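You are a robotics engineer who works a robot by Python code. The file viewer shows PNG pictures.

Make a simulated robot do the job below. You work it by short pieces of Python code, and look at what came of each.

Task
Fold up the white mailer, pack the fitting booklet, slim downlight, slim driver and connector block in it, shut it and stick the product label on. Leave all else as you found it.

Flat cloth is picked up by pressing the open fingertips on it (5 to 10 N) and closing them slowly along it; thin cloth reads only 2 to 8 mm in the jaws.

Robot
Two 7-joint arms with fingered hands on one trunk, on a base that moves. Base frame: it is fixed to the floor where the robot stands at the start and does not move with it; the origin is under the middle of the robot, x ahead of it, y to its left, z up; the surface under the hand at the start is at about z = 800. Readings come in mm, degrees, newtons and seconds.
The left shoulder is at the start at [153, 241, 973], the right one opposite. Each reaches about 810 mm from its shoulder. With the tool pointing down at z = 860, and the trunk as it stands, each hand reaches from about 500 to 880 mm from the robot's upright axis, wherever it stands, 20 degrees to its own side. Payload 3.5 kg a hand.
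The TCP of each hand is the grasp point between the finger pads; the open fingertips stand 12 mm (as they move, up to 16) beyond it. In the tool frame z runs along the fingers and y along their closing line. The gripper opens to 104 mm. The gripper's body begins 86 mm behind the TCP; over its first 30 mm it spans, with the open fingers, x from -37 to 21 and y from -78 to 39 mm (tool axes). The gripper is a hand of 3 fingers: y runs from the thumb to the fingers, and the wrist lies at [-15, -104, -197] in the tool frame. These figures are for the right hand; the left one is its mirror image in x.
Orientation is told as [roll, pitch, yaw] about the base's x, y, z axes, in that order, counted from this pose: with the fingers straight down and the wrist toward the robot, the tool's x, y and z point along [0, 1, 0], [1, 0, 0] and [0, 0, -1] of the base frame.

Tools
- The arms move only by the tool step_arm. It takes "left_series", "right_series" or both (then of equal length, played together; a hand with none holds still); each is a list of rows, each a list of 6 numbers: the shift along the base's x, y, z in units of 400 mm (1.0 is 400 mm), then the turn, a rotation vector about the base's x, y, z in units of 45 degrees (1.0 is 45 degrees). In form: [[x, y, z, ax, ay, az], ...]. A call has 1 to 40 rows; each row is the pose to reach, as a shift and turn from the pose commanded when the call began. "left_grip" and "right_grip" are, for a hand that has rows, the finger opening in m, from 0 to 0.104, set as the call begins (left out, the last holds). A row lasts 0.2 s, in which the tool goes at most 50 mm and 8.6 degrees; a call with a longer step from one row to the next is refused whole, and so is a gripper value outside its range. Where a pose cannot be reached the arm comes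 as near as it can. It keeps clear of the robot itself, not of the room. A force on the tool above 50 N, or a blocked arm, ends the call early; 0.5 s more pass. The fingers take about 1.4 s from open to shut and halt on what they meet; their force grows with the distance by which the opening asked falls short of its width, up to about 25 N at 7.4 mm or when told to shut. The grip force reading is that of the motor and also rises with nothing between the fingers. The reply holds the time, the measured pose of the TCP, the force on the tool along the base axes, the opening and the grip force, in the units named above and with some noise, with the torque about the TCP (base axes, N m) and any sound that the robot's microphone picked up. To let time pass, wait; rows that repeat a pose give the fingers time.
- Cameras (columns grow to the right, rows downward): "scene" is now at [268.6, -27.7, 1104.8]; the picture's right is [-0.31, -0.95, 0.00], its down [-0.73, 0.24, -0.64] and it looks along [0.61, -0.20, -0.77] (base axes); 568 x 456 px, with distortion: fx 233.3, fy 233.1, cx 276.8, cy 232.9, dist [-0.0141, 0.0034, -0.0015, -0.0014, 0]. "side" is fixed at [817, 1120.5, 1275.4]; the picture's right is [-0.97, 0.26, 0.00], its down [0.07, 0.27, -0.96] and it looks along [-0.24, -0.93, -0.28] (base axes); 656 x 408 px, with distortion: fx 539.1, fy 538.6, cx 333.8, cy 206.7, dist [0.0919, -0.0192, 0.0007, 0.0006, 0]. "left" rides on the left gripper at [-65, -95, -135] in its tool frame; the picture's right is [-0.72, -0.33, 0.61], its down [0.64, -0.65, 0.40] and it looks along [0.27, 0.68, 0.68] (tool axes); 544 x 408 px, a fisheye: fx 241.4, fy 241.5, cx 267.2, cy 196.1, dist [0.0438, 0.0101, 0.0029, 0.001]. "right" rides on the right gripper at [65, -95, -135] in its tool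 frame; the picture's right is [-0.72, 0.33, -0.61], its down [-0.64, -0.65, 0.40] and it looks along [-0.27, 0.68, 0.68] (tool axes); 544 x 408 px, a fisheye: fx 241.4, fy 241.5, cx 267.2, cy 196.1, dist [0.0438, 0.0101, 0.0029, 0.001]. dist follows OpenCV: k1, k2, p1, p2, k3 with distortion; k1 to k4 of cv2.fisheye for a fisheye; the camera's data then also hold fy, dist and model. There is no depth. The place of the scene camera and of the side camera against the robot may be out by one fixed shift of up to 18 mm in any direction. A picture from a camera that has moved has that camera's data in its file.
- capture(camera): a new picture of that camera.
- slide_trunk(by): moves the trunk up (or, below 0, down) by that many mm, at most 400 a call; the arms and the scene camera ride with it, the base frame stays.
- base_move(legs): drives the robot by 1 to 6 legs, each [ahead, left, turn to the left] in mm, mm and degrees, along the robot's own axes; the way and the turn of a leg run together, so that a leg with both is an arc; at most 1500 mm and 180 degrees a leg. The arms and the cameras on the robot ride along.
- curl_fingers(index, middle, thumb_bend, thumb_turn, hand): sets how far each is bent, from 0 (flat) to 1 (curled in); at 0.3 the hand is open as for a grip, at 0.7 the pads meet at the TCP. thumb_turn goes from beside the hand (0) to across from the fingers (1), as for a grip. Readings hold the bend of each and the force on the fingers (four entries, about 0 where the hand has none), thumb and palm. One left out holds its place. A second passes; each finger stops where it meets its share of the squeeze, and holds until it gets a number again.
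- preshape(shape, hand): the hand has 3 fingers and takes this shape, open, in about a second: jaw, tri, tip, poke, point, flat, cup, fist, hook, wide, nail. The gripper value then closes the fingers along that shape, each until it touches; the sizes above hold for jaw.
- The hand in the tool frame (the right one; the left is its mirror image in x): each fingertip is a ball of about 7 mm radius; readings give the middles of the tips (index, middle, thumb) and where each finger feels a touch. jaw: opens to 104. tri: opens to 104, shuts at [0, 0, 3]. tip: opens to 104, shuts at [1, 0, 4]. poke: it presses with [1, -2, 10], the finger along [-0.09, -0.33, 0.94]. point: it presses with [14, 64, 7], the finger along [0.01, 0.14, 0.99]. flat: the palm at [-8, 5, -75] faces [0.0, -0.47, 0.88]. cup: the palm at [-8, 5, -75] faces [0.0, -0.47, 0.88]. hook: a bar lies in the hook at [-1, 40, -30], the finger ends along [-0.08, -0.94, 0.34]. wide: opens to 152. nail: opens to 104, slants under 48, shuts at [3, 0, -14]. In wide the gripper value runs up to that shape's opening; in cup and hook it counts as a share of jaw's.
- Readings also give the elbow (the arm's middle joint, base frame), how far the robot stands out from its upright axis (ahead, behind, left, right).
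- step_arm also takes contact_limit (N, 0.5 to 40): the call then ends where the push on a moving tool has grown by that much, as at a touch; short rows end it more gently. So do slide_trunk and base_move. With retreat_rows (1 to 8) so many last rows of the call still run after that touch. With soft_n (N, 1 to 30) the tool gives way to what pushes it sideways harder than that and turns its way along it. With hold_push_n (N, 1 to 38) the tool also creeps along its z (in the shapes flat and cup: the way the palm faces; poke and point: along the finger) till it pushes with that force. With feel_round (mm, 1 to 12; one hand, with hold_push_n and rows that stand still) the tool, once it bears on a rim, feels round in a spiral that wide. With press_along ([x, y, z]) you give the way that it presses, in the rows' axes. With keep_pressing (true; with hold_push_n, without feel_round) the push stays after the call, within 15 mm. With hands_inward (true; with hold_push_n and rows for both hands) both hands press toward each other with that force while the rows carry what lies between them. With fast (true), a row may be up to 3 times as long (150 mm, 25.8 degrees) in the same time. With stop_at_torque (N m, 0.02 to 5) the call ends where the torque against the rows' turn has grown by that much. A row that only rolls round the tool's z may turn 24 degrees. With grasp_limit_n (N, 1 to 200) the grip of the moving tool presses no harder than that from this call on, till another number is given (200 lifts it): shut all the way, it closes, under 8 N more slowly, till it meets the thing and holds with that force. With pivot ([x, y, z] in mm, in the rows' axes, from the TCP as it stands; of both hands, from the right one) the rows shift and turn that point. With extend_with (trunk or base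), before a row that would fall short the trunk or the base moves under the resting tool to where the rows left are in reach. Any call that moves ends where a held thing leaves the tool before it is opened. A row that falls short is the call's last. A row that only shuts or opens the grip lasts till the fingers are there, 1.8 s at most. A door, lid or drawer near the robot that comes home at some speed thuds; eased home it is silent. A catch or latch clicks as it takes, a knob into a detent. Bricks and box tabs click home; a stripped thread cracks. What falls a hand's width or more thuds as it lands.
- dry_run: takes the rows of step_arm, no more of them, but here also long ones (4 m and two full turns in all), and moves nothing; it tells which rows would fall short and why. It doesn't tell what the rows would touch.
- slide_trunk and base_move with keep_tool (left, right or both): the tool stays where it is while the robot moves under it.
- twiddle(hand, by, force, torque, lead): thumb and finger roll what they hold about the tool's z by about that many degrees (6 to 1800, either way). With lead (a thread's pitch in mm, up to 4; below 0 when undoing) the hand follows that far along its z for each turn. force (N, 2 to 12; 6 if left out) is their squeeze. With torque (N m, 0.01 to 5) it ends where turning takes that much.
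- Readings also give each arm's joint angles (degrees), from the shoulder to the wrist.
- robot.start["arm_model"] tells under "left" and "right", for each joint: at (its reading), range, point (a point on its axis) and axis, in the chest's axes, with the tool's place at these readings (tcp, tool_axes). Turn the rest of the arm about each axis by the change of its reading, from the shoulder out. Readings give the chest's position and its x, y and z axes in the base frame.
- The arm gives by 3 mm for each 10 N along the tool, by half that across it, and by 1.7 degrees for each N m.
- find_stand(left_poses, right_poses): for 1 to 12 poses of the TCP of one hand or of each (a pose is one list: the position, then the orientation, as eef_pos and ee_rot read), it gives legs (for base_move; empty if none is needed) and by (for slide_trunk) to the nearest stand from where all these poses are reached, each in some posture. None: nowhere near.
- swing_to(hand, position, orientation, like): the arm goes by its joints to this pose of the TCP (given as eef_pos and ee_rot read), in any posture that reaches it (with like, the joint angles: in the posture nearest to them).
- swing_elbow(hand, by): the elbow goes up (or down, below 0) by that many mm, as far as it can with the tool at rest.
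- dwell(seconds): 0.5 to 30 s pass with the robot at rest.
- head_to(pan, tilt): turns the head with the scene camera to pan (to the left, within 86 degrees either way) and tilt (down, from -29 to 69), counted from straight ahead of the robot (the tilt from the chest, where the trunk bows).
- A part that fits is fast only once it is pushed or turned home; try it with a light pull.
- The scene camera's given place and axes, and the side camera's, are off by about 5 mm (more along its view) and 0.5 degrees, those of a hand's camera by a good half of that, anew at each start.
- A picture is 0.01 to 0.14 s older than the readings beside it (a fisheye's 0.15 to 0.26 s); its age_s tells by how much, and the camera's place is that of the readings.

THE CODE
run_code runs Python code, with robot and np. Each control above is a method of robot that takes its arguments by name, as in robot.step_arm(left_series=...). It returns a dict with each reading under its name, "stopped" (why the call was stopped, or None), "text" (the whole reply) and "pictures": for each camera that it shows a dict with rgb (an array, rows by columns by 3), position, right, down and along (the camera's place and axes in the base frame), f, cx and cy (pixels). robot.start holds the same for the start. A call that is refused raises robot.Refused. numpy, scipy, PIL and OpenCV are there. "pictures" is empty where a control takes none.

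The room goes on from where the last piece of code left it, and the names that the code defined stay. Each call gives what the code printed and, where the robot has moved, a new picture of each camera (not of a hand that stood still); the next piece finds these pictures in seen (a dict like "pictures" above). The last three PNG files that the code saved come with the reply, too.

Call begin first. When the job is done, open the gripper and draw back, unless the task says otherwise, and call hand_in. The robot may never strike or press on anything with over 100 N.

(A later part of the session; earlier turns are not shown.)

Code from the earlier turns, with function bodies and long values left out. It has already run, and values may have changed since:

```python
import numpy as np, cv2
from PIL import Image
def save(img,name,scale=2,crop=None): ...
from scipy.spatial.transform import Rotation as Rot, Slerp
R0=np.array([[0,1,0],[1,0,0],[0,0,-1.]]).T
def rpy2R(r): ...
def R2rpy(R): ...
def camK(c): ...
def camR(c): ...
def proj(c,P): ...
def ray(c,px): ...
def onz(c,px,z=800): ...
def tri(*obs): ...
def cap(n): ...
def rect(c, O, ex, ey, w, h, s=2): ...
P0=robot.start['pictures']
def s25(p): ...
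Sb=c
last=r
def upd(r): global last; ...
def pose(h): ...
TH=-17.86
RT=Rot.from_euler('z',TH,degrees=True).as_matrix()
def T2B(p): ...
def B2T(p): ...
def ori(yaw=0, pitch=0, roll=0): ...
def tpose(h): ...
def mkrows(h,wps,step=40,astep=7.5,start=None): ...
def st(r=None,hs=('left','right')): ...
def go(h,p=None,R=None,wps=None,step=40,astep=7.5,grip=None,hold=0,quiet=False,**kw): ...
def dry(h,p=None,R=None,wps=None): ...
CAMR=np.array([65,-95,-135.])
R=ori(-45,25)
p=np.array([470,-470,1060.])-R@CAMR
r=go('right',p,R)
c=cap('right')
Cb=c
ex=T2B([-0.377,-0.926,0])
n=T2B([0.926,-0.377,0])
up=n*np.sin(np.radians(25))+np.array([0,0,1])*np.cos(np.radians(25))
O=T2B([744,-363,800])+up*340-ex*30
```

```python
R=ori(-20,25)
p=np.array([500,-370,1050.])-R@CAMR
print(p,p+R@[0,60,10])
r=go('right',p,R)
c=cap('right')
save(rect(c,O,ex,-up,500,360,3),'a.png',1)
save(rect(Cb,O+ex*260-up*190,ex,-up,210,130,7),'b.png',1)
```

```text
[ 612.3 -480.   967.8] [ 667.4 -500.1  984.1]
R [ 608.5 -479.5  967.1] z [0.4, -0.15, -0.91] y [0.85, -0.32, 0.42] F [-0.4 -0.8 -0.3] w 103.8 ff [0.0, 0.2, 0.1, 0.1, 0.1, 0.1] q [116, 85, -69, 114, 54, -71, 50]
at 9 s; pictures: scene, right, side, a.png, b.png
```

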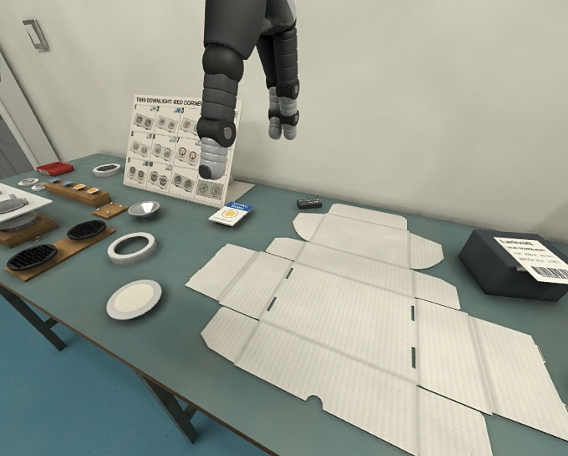

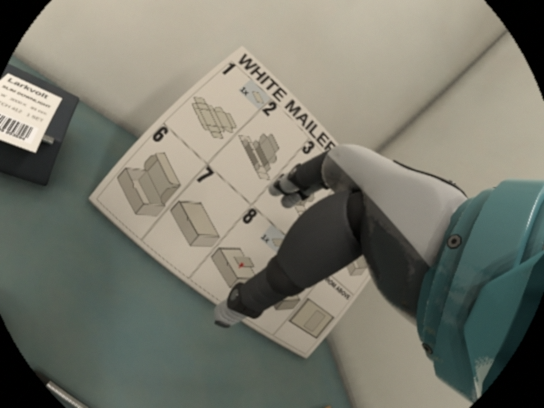

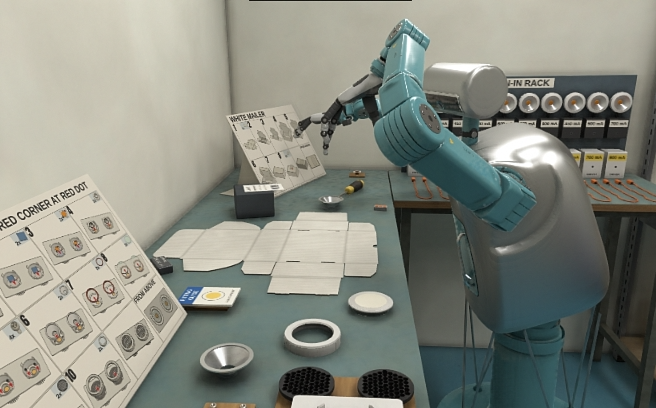

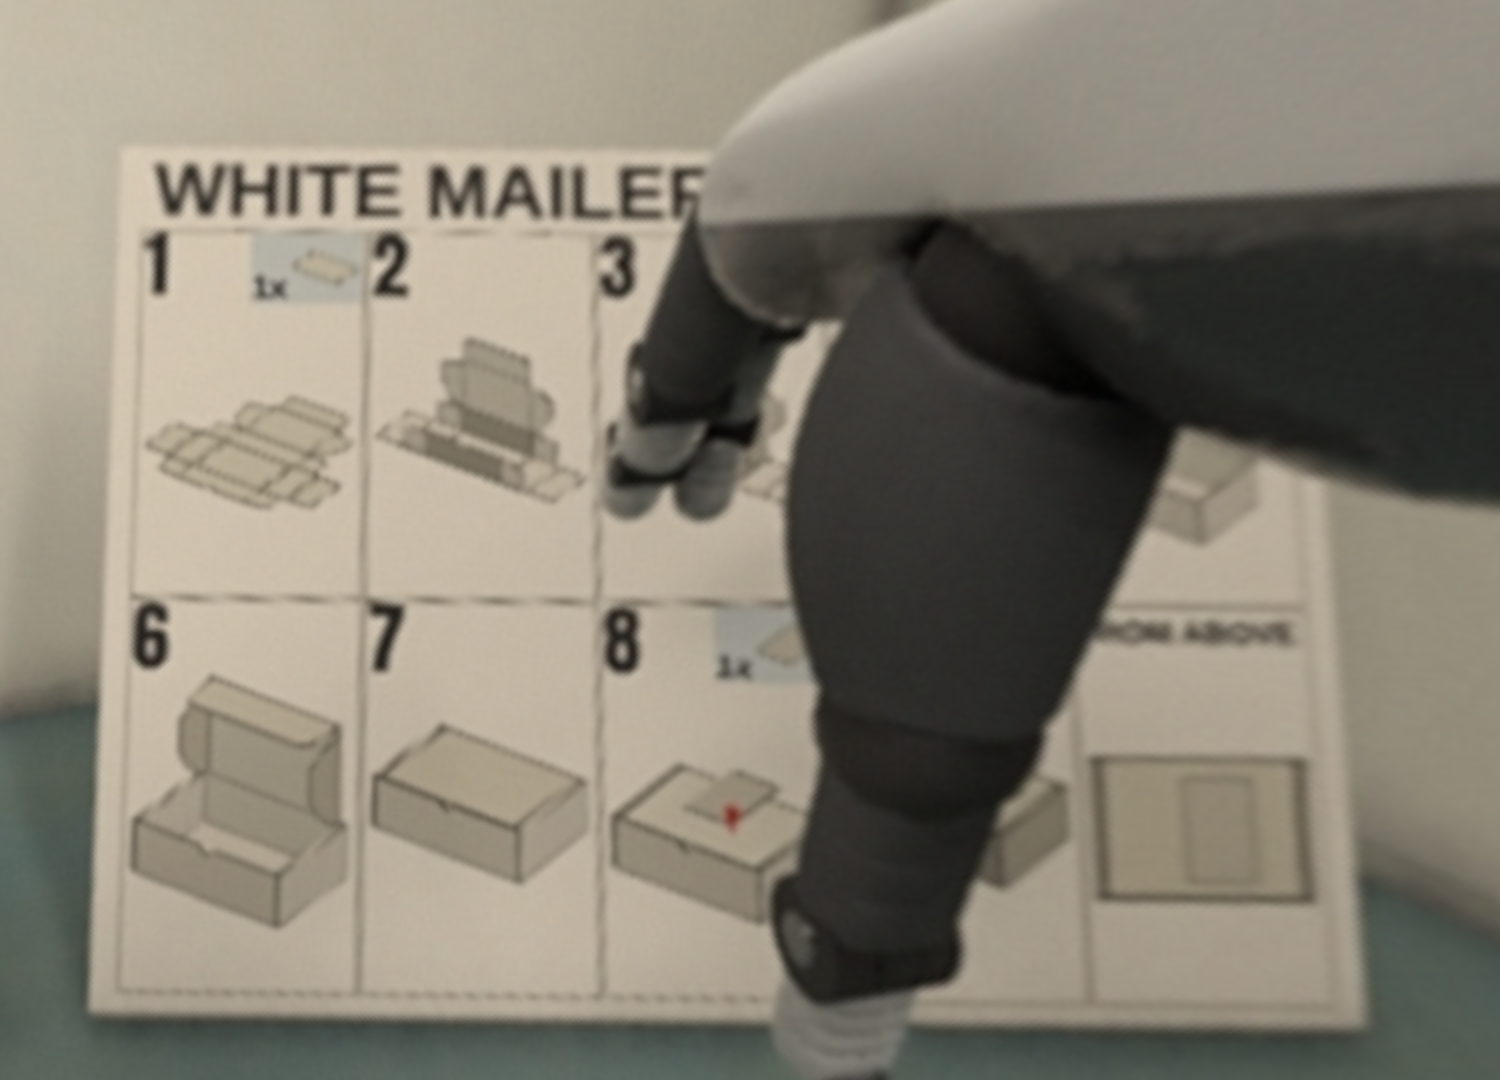

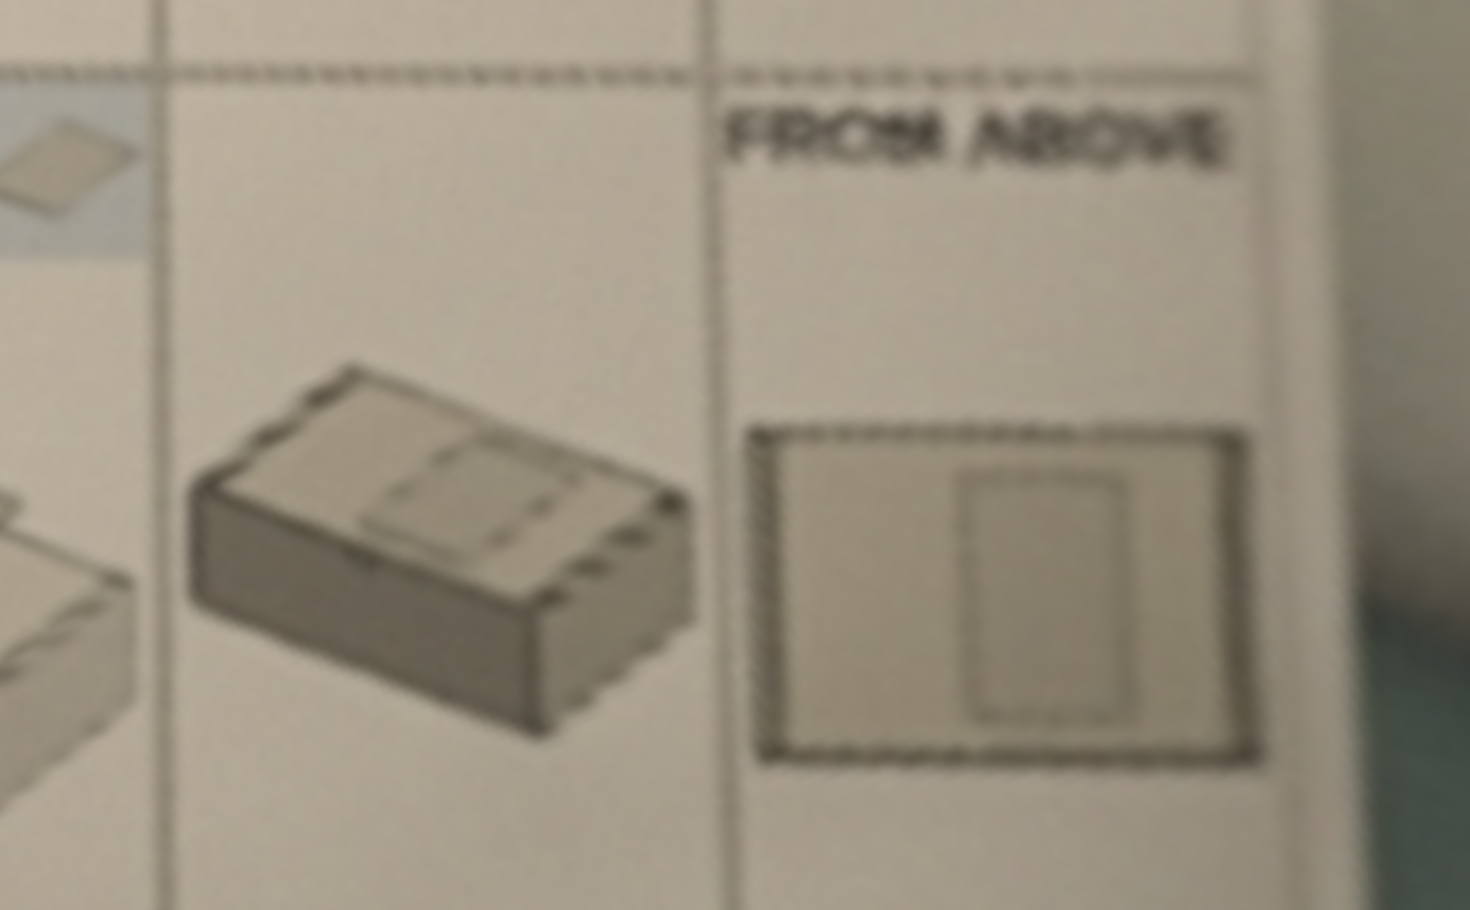

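```python
from PIL import ImageDraw
def top(c,name,u0=330,u1=980,v0=-350,v1=450,z=803,s=1.8,grid=50,ret=False):
    im=rect(c,T2B([u1,v1,z]),T2B([0,-1,0]),T2B([-1,0,0]),v1-v0,u1-u0,s)
    I=Image.fromarray(im); d=ImageDraw.Draw(I,'RGBA')
    if grid:
        for u in range(int(np.ceil(u0/grid))*grid,int(u1)+1,grid):
            y=(u1-u)*s; d.line([(0,y),(I.size[0],y)],fill=(255,0,0,60)); d.text((2,y-11),str(u),fill=(255,255,0,255))
        for v in range(int(np.ceil(v0/grid))*grid,int(v1)+1,grid):
            x=(v1-v)*s; d.line([(x,0),(x,I.size[1])],fill=(255,0,0,60)); d.text((x+2,2),str(v),fill=(255,255,0,255))
    if ret: return I
    I.save(name)
r=go('right',[640,-200,1020],ori(0,0))
CR1=cap('right'); CL1=cap('left')
r=upd(robot.head_to(pan=8,tilt=40)); CS1=cap('scene')
top(CS1,'a.png'); top(CR1,'b.png'); top(CL1,'c.png')
```

```text
R [ 643.1 -200.6 1023.3] z [-0.01, 0.0, -1.0] y [1.0, 0.0, -0.01] F [-0.  -0.3  0.1] w 103.8 ff [0.1, 0.1, 0.1, 0.0, 0.0, 0.0] q [129, 36, -67, 87, 74, -100, 46]
at 12 s; pictures: scene, right, side, a.png, b.png, c.png
```

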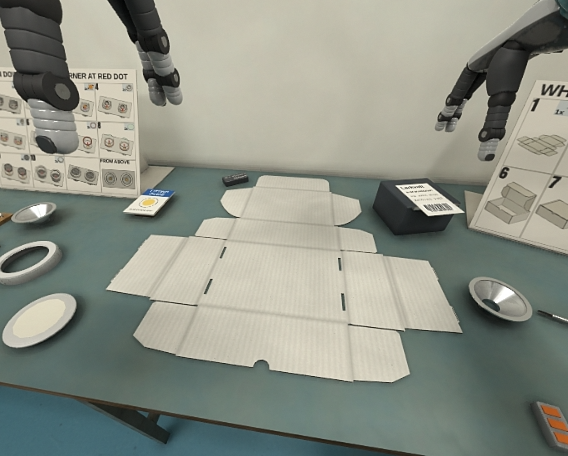

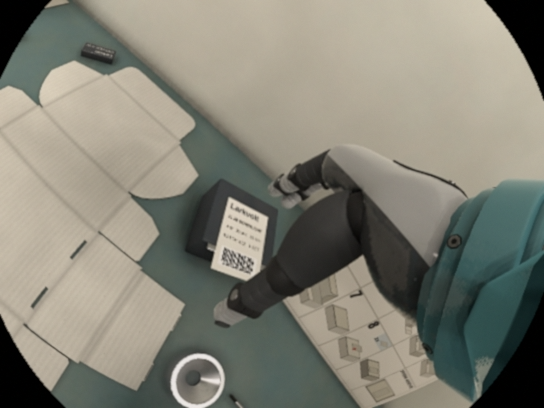

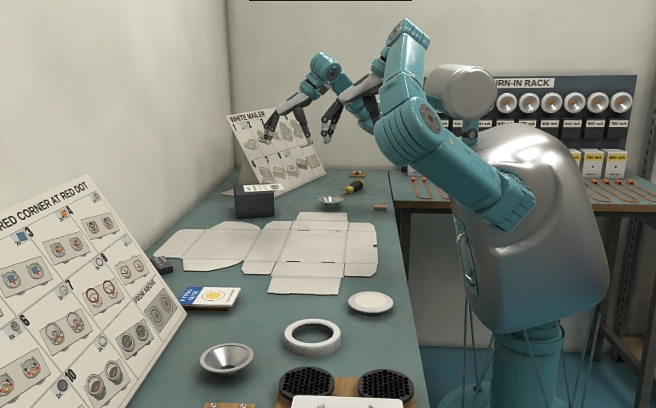

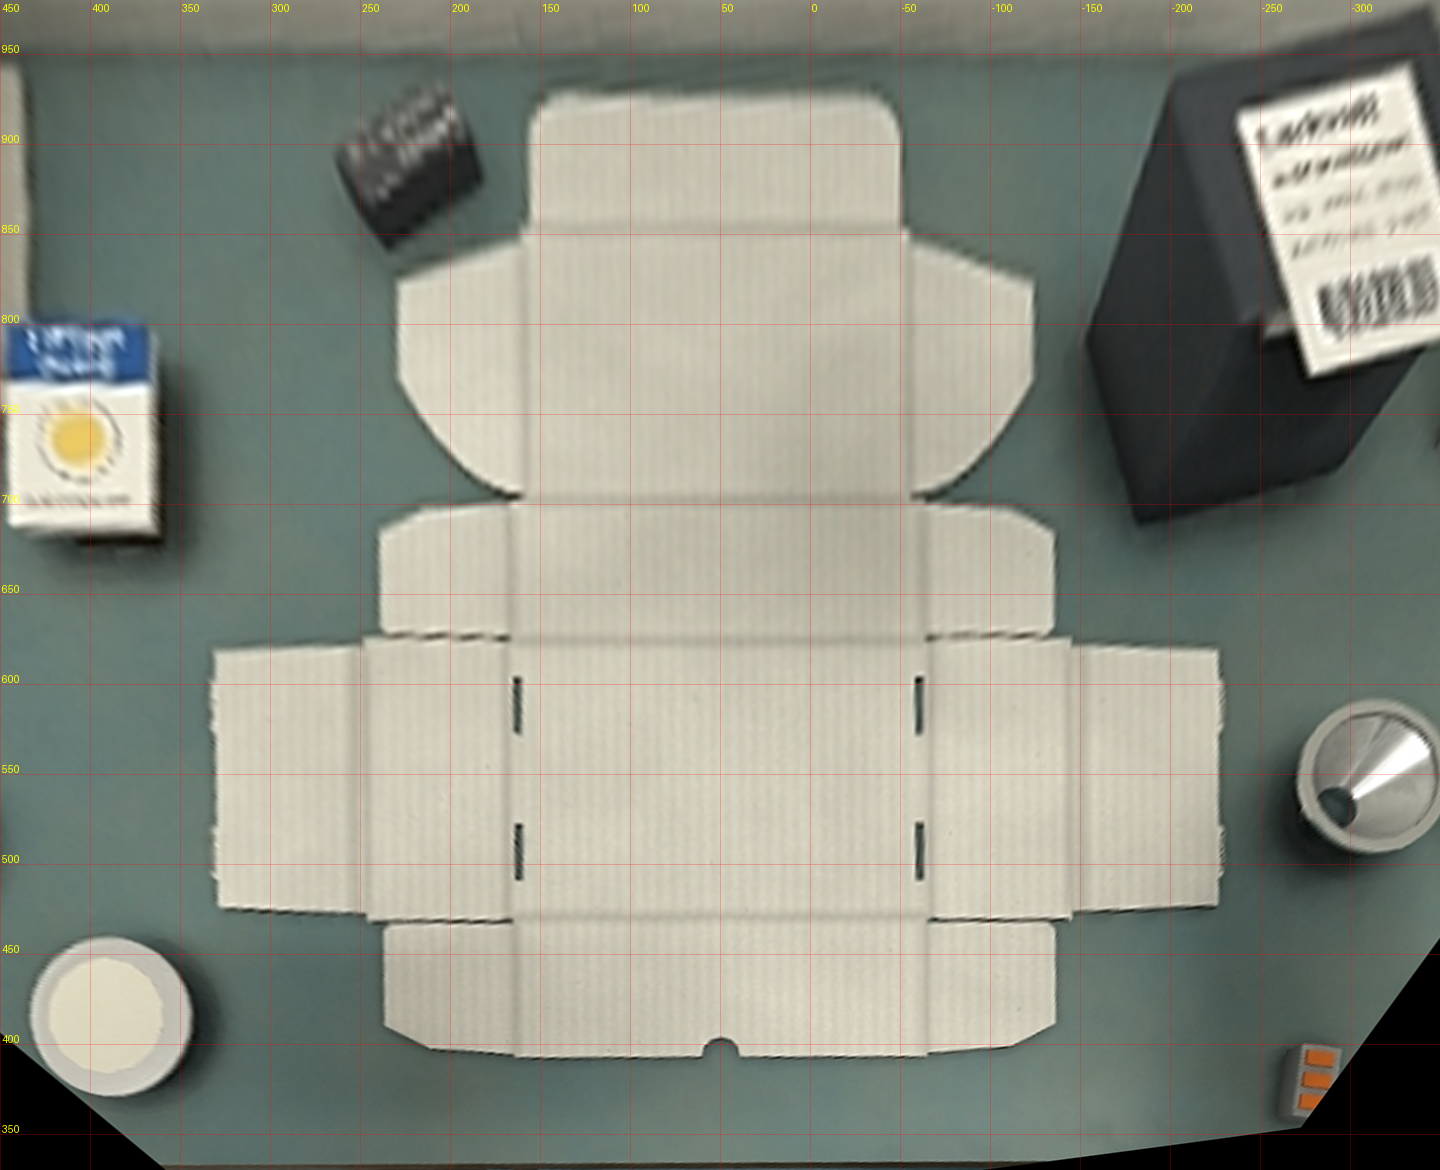

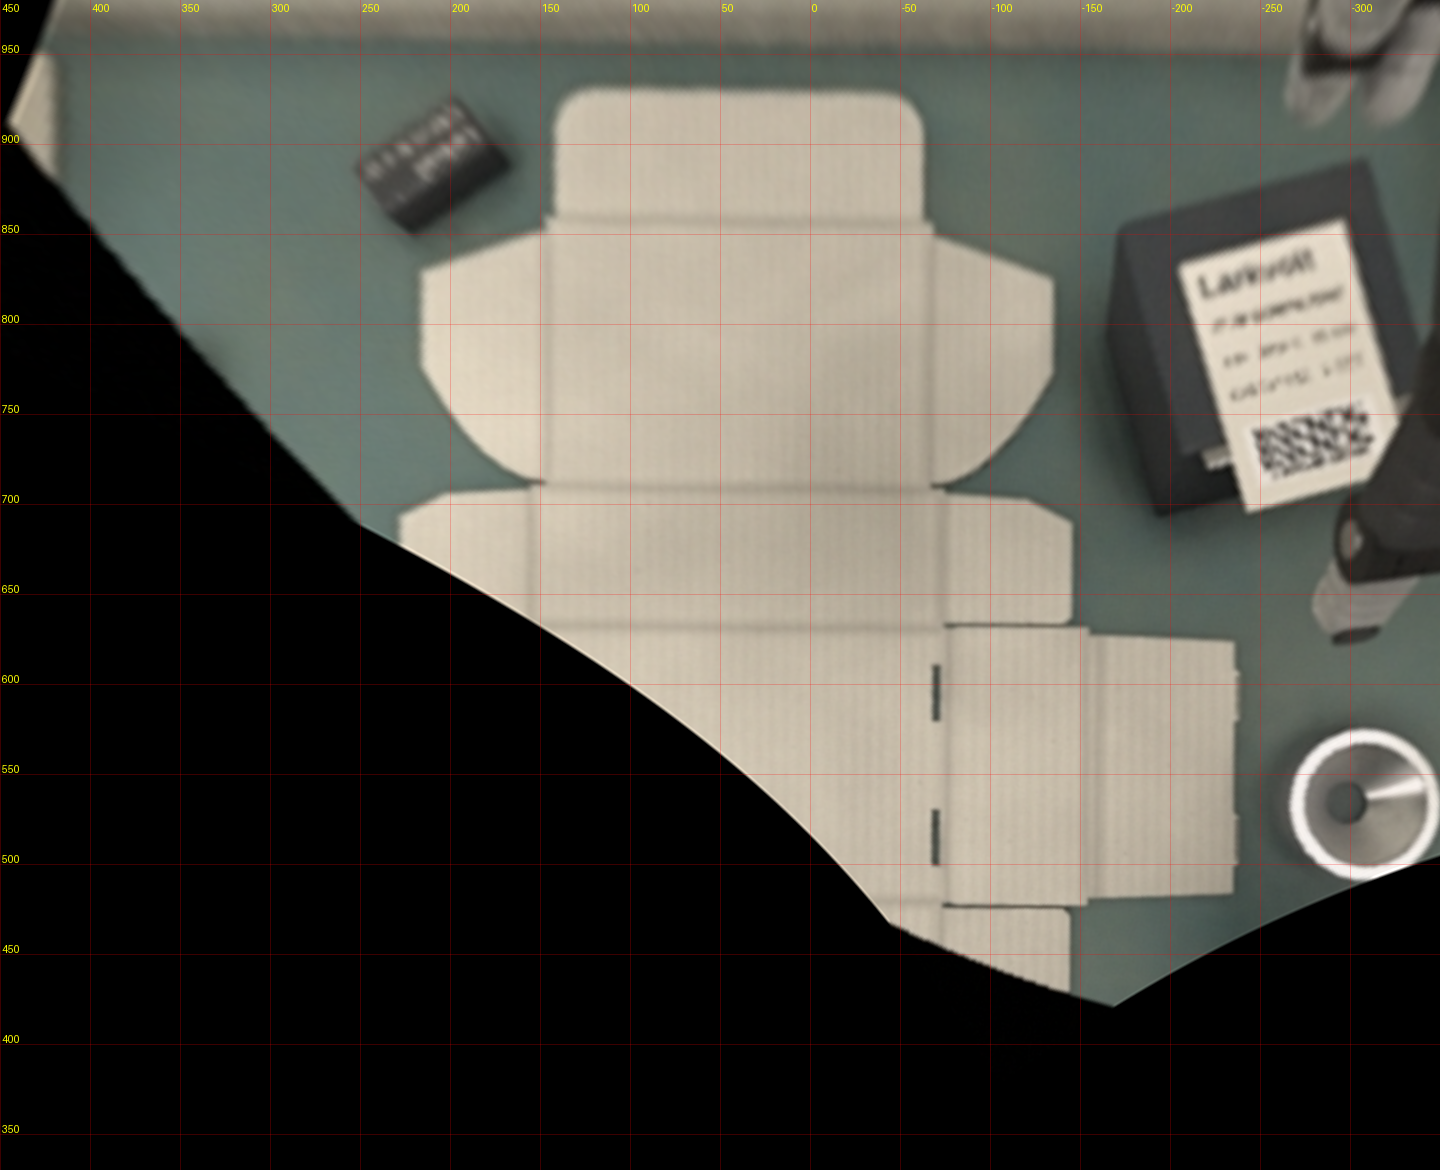

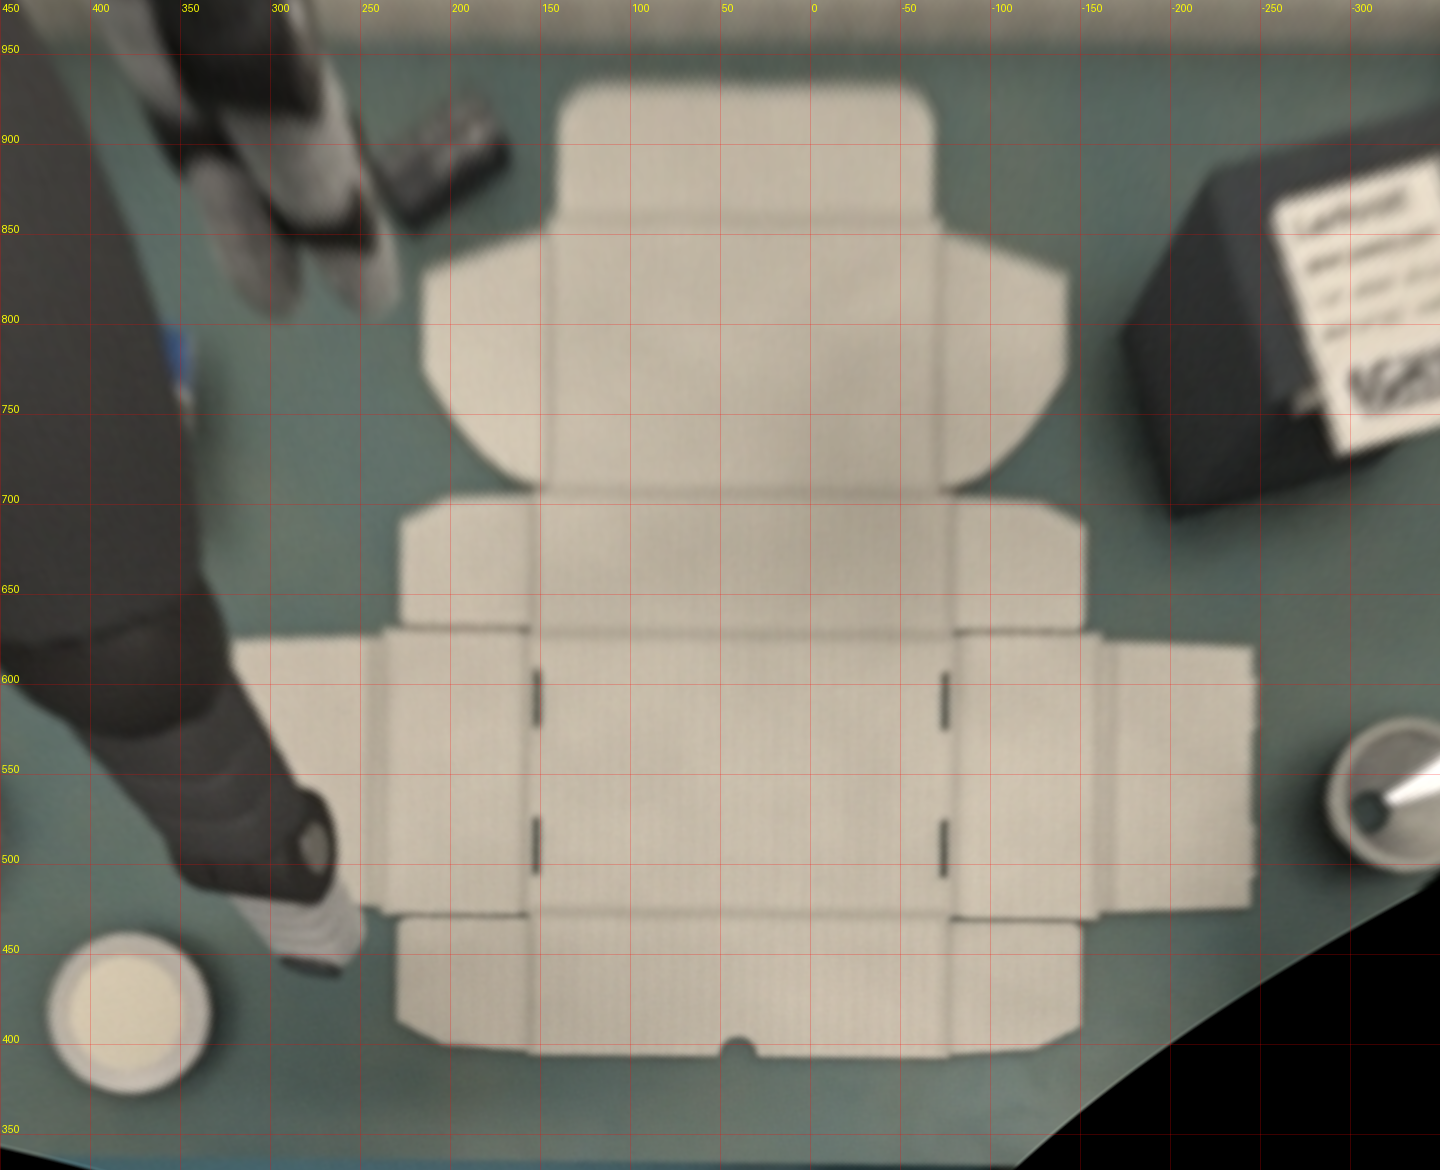

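```python
r=go('right',[600,-80,960],ori(90,0))
r=upd(robot.head_to(pan=-8,tilt=10))
ims=[]
def tips(h): return np.array(last[h+'_fingertips'])
def shot(label):
    c=cap('scene'); p=proj(c,pose('right')[0])[0]
    x,y=int(p[0]),int(p[1]); 
    im=np.pad(c['rgb'],((200,200),(200,200),(0,0)))[y+200-130:y+200+30,x+200-90:x+200+130]
    im=cv2.resize(im,None,fx=2.2,fy=2.2,interpolation=cv2.INTER_CUBIC); cv2.putText(im,label,(5,20),0,0.7,(255,0,0),2); ims.append(im)
    print(label,last['right_bend'],last['right_fingertips'],last['right_grip_width'])
def grip(h,w,n=2,**kw):
    return upd(robot.step_arm(**{h+'_series':[[0]*6]*n,h+'_grip':w/1000},**kw))
shot('jaw')
grip('right',0); shot('jaw0')
upd(robot.preshape(shape='nail',hand='right')); shot('nail')
grip('right',45); shot('nail45')
grip('right',25); shot('nail25')
grip('right',0); shot('nail0')
for s in ['point','poke','hook','flat','wide','tip']:
    upd(robot.preshape(shape=s,hand='right')); shot(s)
Image.fromarray(np.vstack([np.hstack(ims[i:i+3]) for i in range(0,12,3)])).save('a.png')
```

```text
R [599.6 -80.3 959.4] z [-0.01, 0.01, -1.0] y [-0.0, 1.0, 0.01] F [-0.4  0.6 -0.1] w 103.8 ff [0.1, 0.0, 0.1, 0.1, 0.0, 0.1] q [115, 24, -56, 73, 106, -94, -34]
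jaw [0.3, 0.3, 0.3, 0.97] [[5.7, 58.5, 2.7], [-11.3, 59.0, 3.2], [0.0, -59.0, 2.2]] 103.8
jaw0 [0.7, 0.71, 0.7, 1.0] [[6.2, 2.8, 3.5], [-10.8, 1.7, 3.3], [0.4, -5.3, 2.9]] 0.2
nail [0.33, 0.92, 0.33, 0.98] [[0.8, 54.9, 4.0], [-8.8, -4.5, -46.0], [0.1, -50.4, 4.1]] 93.8
nail45 [0.62, 0.93, 0.4, 1.0] [[1.3, 29.0, -13.6], [-9.3, -4.1, -47.3], [1.1, -30.9, -14.5]] 44.6
nail25 [0.72, 0.93, 0.5, 1.0] [[3.3, 18.0, -14.5], [-9.3, -4.1, -47.3], [1.9, -20.2, -15.1]] 24.1
nail0 [0.77, 0.95, 0.51, 1.0] [[4.4, 3.0, -13.8], [-8.9, -3.7, -49.6], [1.7, -6.9, -15.4]] 0.0
point [0.25, 0.96, 0.96, 0.59] [[13.6, 67.9, -1.8], [-9.2, -8.1, -52.3], [19.1, 33.1, -27.4]] 0.0
poke [0.68, 0.91, 1.0, 0.95] [[2.0, 6.1, 4.9], [-8.8, -3.4, -45.4], [11.5, 1.9, -39.0]] 0.0
hook [0.58, 0.5, 0.77, 0.17] [[7.5, 34.4, -16.0], [-10.4, 38.9, -9.0], [48.1, 48.8, -41.4]] 40.1
flat [0.02, 0.03, 0.73, 0.08] [[10.7, 94.4, -22.2], [-10.2, 102.5, -15.8], [40.7, 54.4, -46.9]] 95.9
wide [0.13, 0.15, 0.05, 0.76] [[6.4, 83.4, -14.6], [-10.2, 84.8, -13.9], [13.2, -73.0, -7.3]] 127.5
tip [0.32, 0.92, 0.25, 1.0] [[1.3, 55.8, 2.7], [-9.6, -3.2, -46.7], [0.2, -60.6, 1.1]] 95.7
at 35 s; pictures: scene, right, side, a.png
```

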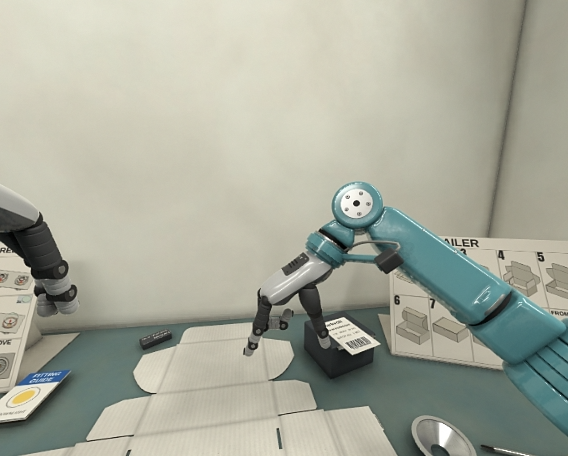

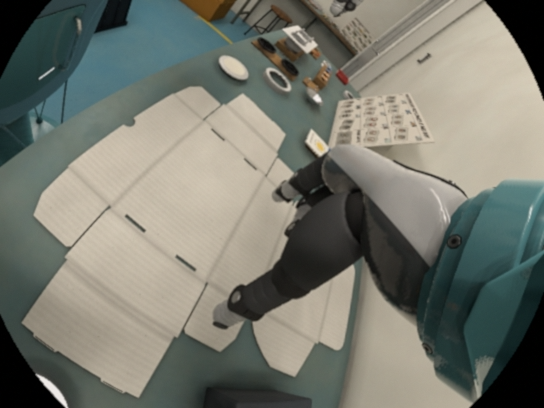

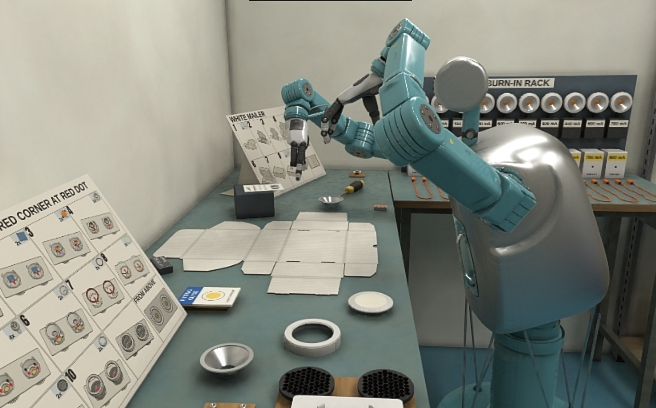

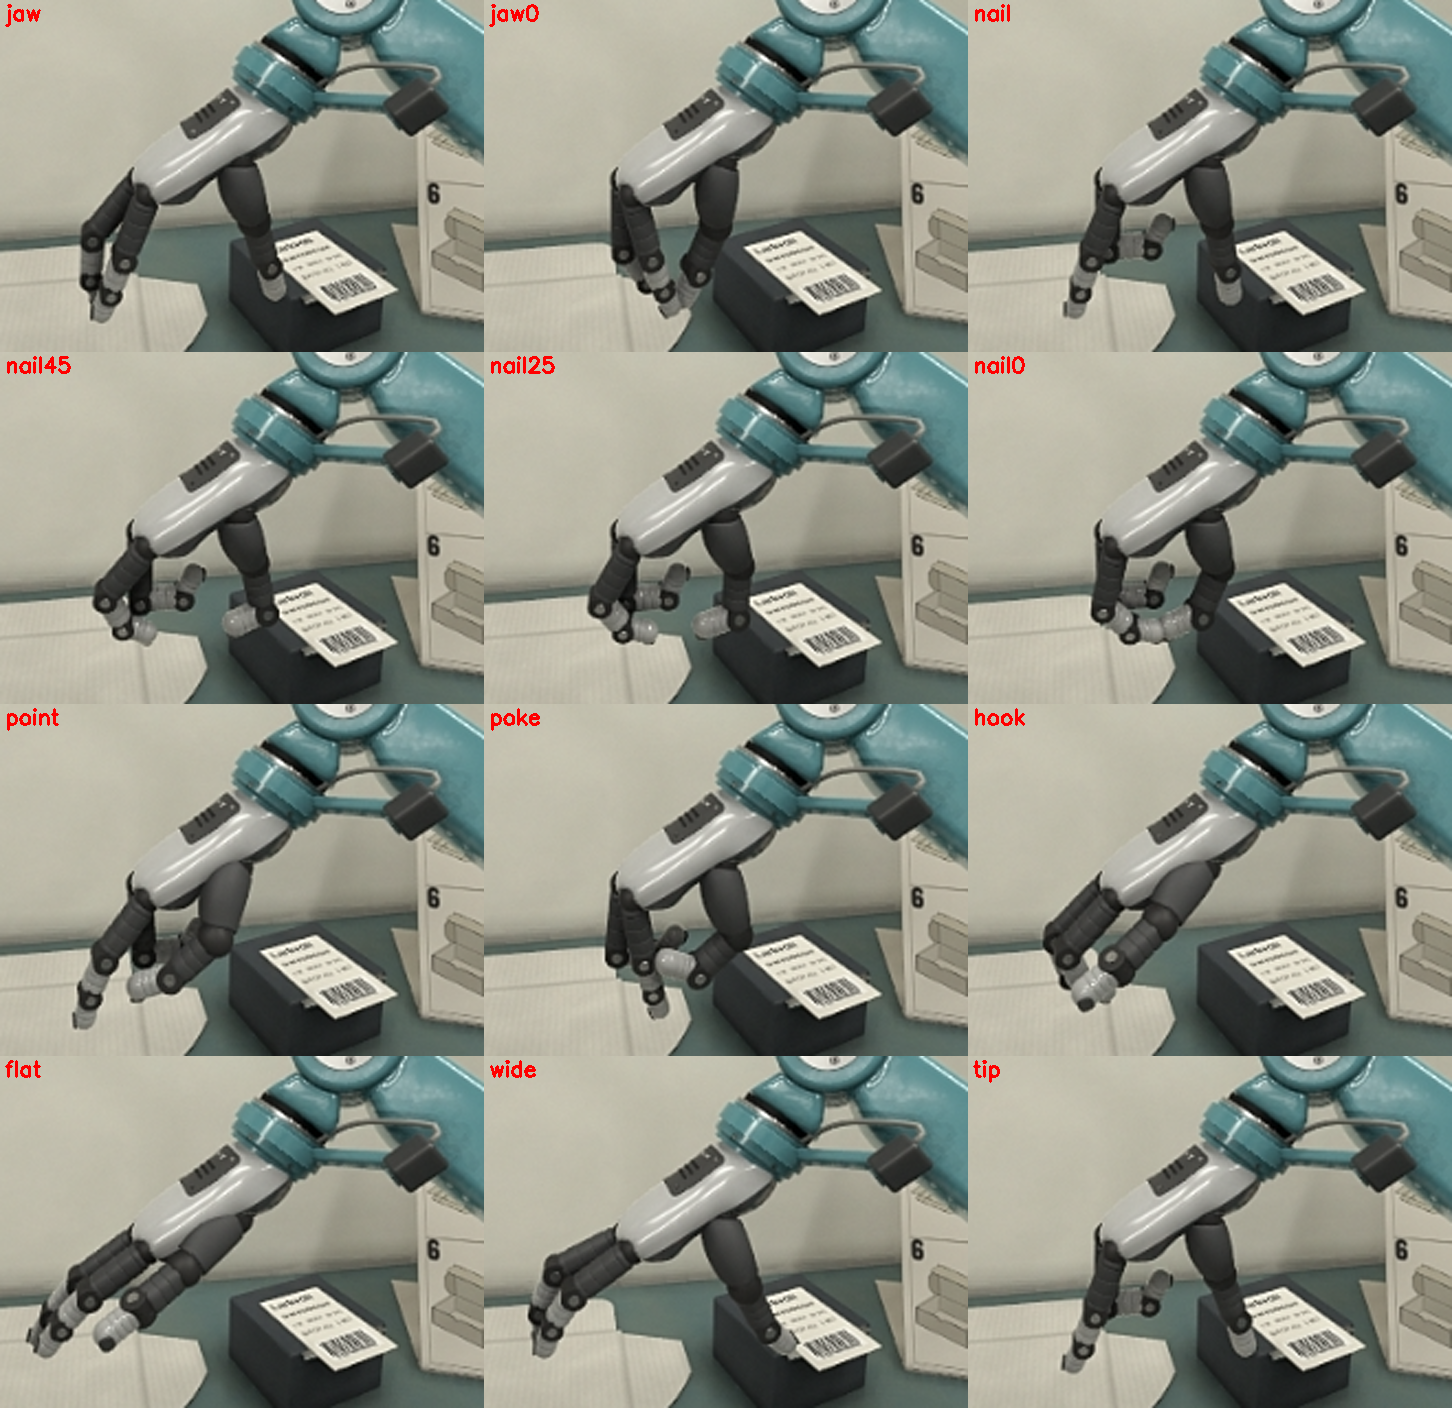

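```python
upd(robot.preshape(shape='jaw',hand='right'))
views=[]
def addview(n):
    c=cap(n); views.append((n,c)); 
views+= [('right',CR1),('left',CL1),('scene',CS1)]
for p,R in [([600,-80,960],ori(90,0)),([640,-60,930],ori(60,-10)),([560,-100,980],ori(30,0)),([520,-140,940],ori(0,0)),([520,-160,900],ori(20,25)),([560,-200,1000],ori(45,10))]:
    go('right',p,R,hold=2,quiet=True); addview('right')
go('right',[560,-300,1020],ori(30,10))
for p,R in [([520,220,950],ori(0,0)),([560,200,980],ori(-30,0)),([640,150,930],ori(-60,-10)),([600,170,960],ori(-90,0)),([520,250,900],ori(-20,25)),([560,290,1000],ori(-45,10))]:
    go('left',p,R,hold=2,quiet=True); addview('left')
go('left',[560,380,1020],ori(-30,10))
for pan,tilt in [(-15,25),(25,45),(8,20),(8,33)]:
    upd(robot.head_to(pan=pan,tilt=tilt)); addview('scene')
addview('side')
Image.fromarray(np.vstack([np.hstack([np.array(top(c,None,s=0.45,grid=0,ret=True)) for n,c in views[i:i+5]]) for i in range(0,20,5)])).save('a.png')
```

```text
R [ 560.5 -305.  1022.3] z [0.15, 0.09, -0.98] y [0.85, 0.49, 0.18] F [ 0.1 -0.5  0.8] w 103.2 ff [0.0, 0.0, 0.0, 0.0, 0.0, 0.0] q [123, 69, -59, 105, 98, -82, 11]
L [ 559.6  380.7 1016.3] z [0.15, -0.09, -0.98] y [0.85, -0.49, 0.18] F [ 0.1 -0.4  0.4] w 103.8 ff [0.1, 0.1, 0.0, 0.0, 0.0, 0.0] q [122, 75, -58, 97, 102, -84, -3]
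at 62 s; pictures: scene, right, left, side, a.png
```

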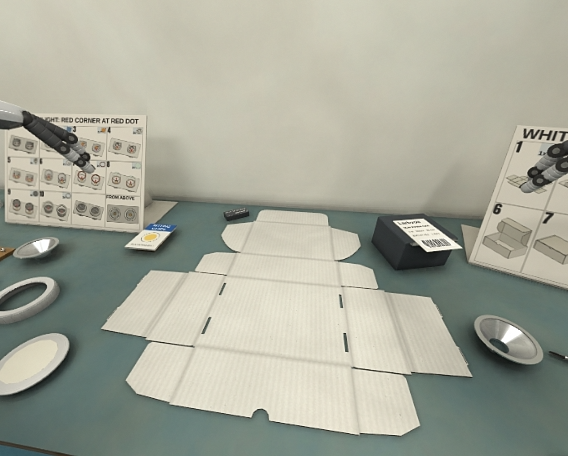

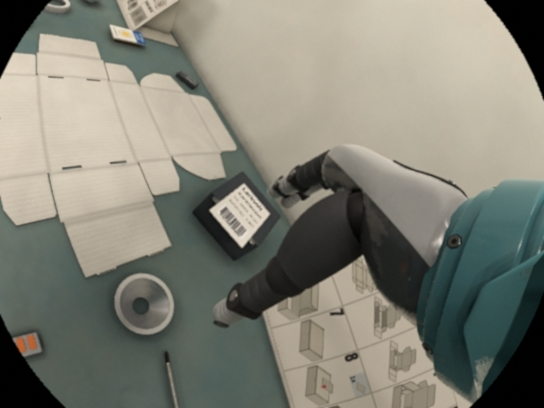

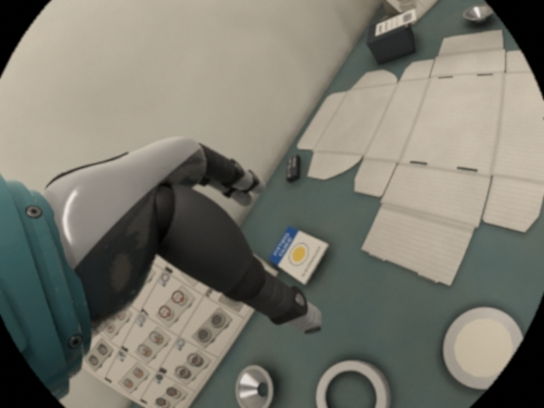

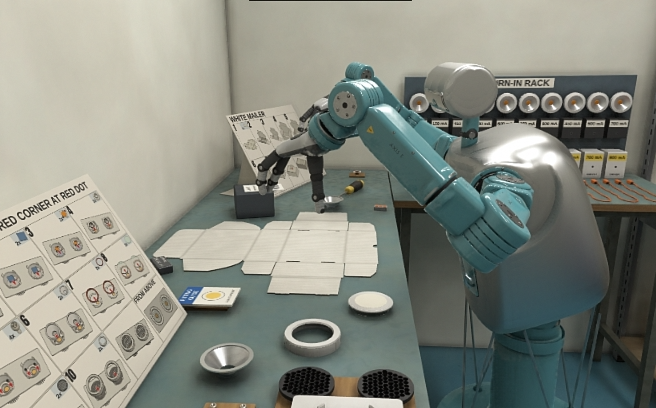

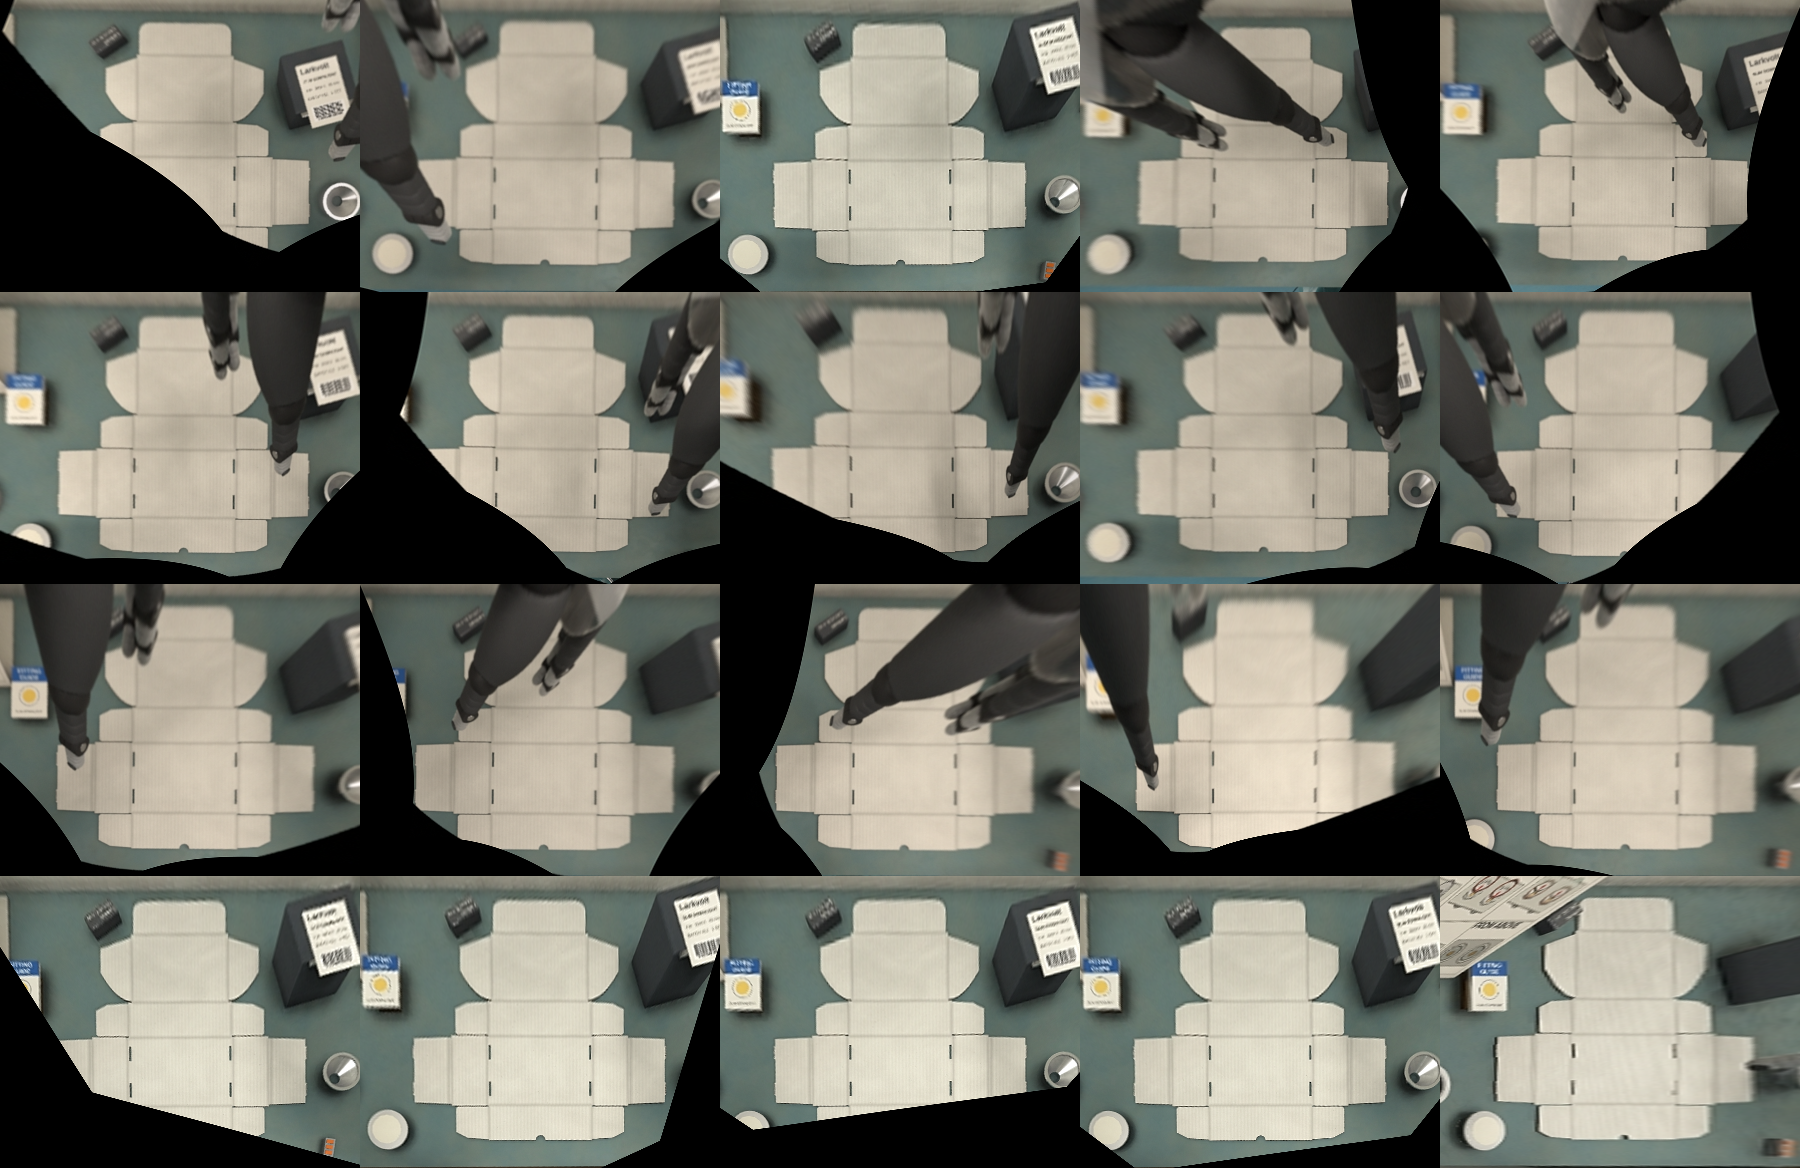

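```python
from scipy.optimize import least_squares
sc=2.0
def gtop(c): 
    im=np.array(top(c,None,s=sc,grid=0,ret=True)); return im
ref=cv2.GaussianBlur(gtop(CS1)[...,0].astype(np.float32),(0,0),2)
def o2uv(x,y): return (980-y/1.8,450-x/1.8)
feat=[o2uv(*p) for p in [(517,705),(518,851),(919,705),(920,851),(720,1042),(385,1024),(1056,1022),(218,906),(214,652),(1219,651),(1218,905),(380,530),(1054,532),(397,283),(1034,285),(515,497),(920,497),(524,235),(906,235),(540,102),(890,102),(368,920),(1070,920),(364,640),(1070,640)]]
obs=[]
for vi,(n,c) in enumerate(views):
    rgb=gtop(c); g=cv2.GaussianBlur(rgb[...,0].astype(np.float32),(0,0),1.5)
    for fi,(u,v) in enumerate(feat):
        x=int(round((450-v)*sc)); y=int(round((980-u)*sc)); h=int(22*sc); w=int(24*sc)
        if y-h-w<0 or y+h+w>g.shape[0]: continue
        t=ref[y-h:y+h+1,x-h:x+h+1]; win=g[y-h-w:y+h+w+1,x-h-w:x+h+w+1]
        m=cv2.matchTemplate(win,t,cv2.TM_CCOEFF_NORMED); _,mx,_,(ix,iy)=cv2.minMaxLoc(m)
        if mx<(0.93 if fi>3 else 0.8) or ix in(0,2*w) or iy in (0,2*w): continue
        if rgb[y-h-w+iy:y+h-w+iy,x-h-w+ix:x+h-w+ix].sum(2).min()<20: continue
        dx=0.5*(m[iy,ix-1]-m[iy,ix+1])/(m[iy,ix-1]-2*mx+m[iy,ix+1]); dy=0.5*(m[iy-1,ix]-m[iy+1,ix])/(m[iy-1,ix]-2*mx+m[iy+1,ix])
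        uu=980-(y+iy+dy-w)/sc; vv=450-(x+ix+dx-w)/sc
        obs.append((vi,fi,proj(c,T2B([uu,vv,803]))[0]))
print(len(obs),[sum(o[0]==i for o in obs) for i in range(20)])
names=['left','right','scene','side']
def fixc(c,n,x,shift=None):
    d=dict(c); Rc=camR(c); R2=Rot.from_rotvec(np.radians(x[3:6])).as_matrix()@Rc
    d['position']=c['position']+Rc.T@x[:3]+(shift if shift is not None else 0); d['right'],d['down'],d['along']=R2
    return d
def unpack(x): return {n:x[6*i:6*i+6] for i,n in enumerate(names)},x[24:27],x[27:30],x[30],x[31:].reshape(-1,2)
def res(x):
    cx,sh,sh2,z,F=unpack(x); out=[]
    for vi,(n,c) in enumerate(views):
        oo=[o for o in obs if o[0]==vi]
        if not oo: continue
        d=fixc(c,n,cx[n],T2B(sh) if n=='scene' else T2B(sh2) if n=='side' else None)
        P=T2B(np.c_[F[[o[1] for o in oo]],np.full(len(oo),z)])
        out.append((proj(d,P)-np.array([o[2] for o in oo])).ravel())
    pri=np.r_[np.tile([3,3,3,.3,.3,.3],2),np.tile([5,5,5,.5,.5,.5],2),[12]*6]
    out.append(0.6*x[:30]/pri)
    return np.concatenate(out)
x0=np.r_[np.zeros(30),803,(np.array(feat)+[4,-12]).ravel()]
sol=least_squares(res,x0,loss='soft_l1',f_scale=0.6)
CX,SH,SH2,ZB,FE=unpack(sol.x)
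with np.printoptions(precision=2):
    print(CX,SH,SH2,ZB); print(np.median(np.abs(sol.fun)),np.percentile(np.abs(sol.fun),90))
print(np.c_[FE,FE-np.array(feat)])
```

```text
396 [14, 22, 24, 18, 16, 21, 18, 19, 23, 18, 20, 15, 17, 18, 24, 19, 24, 19, 24, 23]
{'left': array([-0.32, -1.35, -0.45,  0.52,  0.34,  0.16]), 'right': array([  2.46,  -1.57, -10.2 ,  -0.22,   0.02,   0.5 ]), 'scene': array([-5.98, -5.24,  0.17,  0.39, -0.2 , -0.03]), 'side': array([ 0.56, -0.52,  0.37,  0.05,  0.16,  0.18])} [ -0.11 -11.85   4.74] [-3.14 -3.13  2.28] 806.8061706531632
0.2315310573837337 1.1558203659797868
[[ 591.4  156.5    3.1   -6.2]
 [ 509.9  156.1    2.7   -6.2]
 [ 591.6  -68.7    3.2   -8.2]
 [ 509.9  -69.     2.7   -7.9]
 [ 403.    43.5    1.8   -6.5]
 [ 413.   230.9    1.9   -5.2]
 [ 414.  -145.4    1.8   -8.7]
 [ 479.2  323.8    2.5   -5. ]
 [ 620.9  325.1    3.1   -6. ]
 [ 621.7 -237.1    3.4   -9.9]
 [ 479.3 -237.1    2.1  -10.4]
 [ 688.4  232.1    2.8   -6.8]
 [ 688.1 -144.5    3.6   -9. ]
 [ 825.1  222.     2.3   -7.5]
 [ 824.7 -133.2    3.1   -8.7]
 [ 707.1  157.4    3.3   -6.5]
 [ 707.3  -69.6    3.4   -8.5]
 [ 851.6  150.9    2.2   -8. ]
 [ 852.2  -62.2    2.8   -8.8]
 [ 924.1  141.6    0.8   -8.4]
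 [ 925.2  -53.5    1.9   -9. ]
 [ 471.8  240.6    2.9   -5. ]
 [ 471.4 -153.6    2.5   -9.1]
 [ 627.5  241.4    3.    -6.4]
 [ 628.  -153.8    3.6   -9.4]]
at 62 s; pictures: none, as the robot has not moved
```

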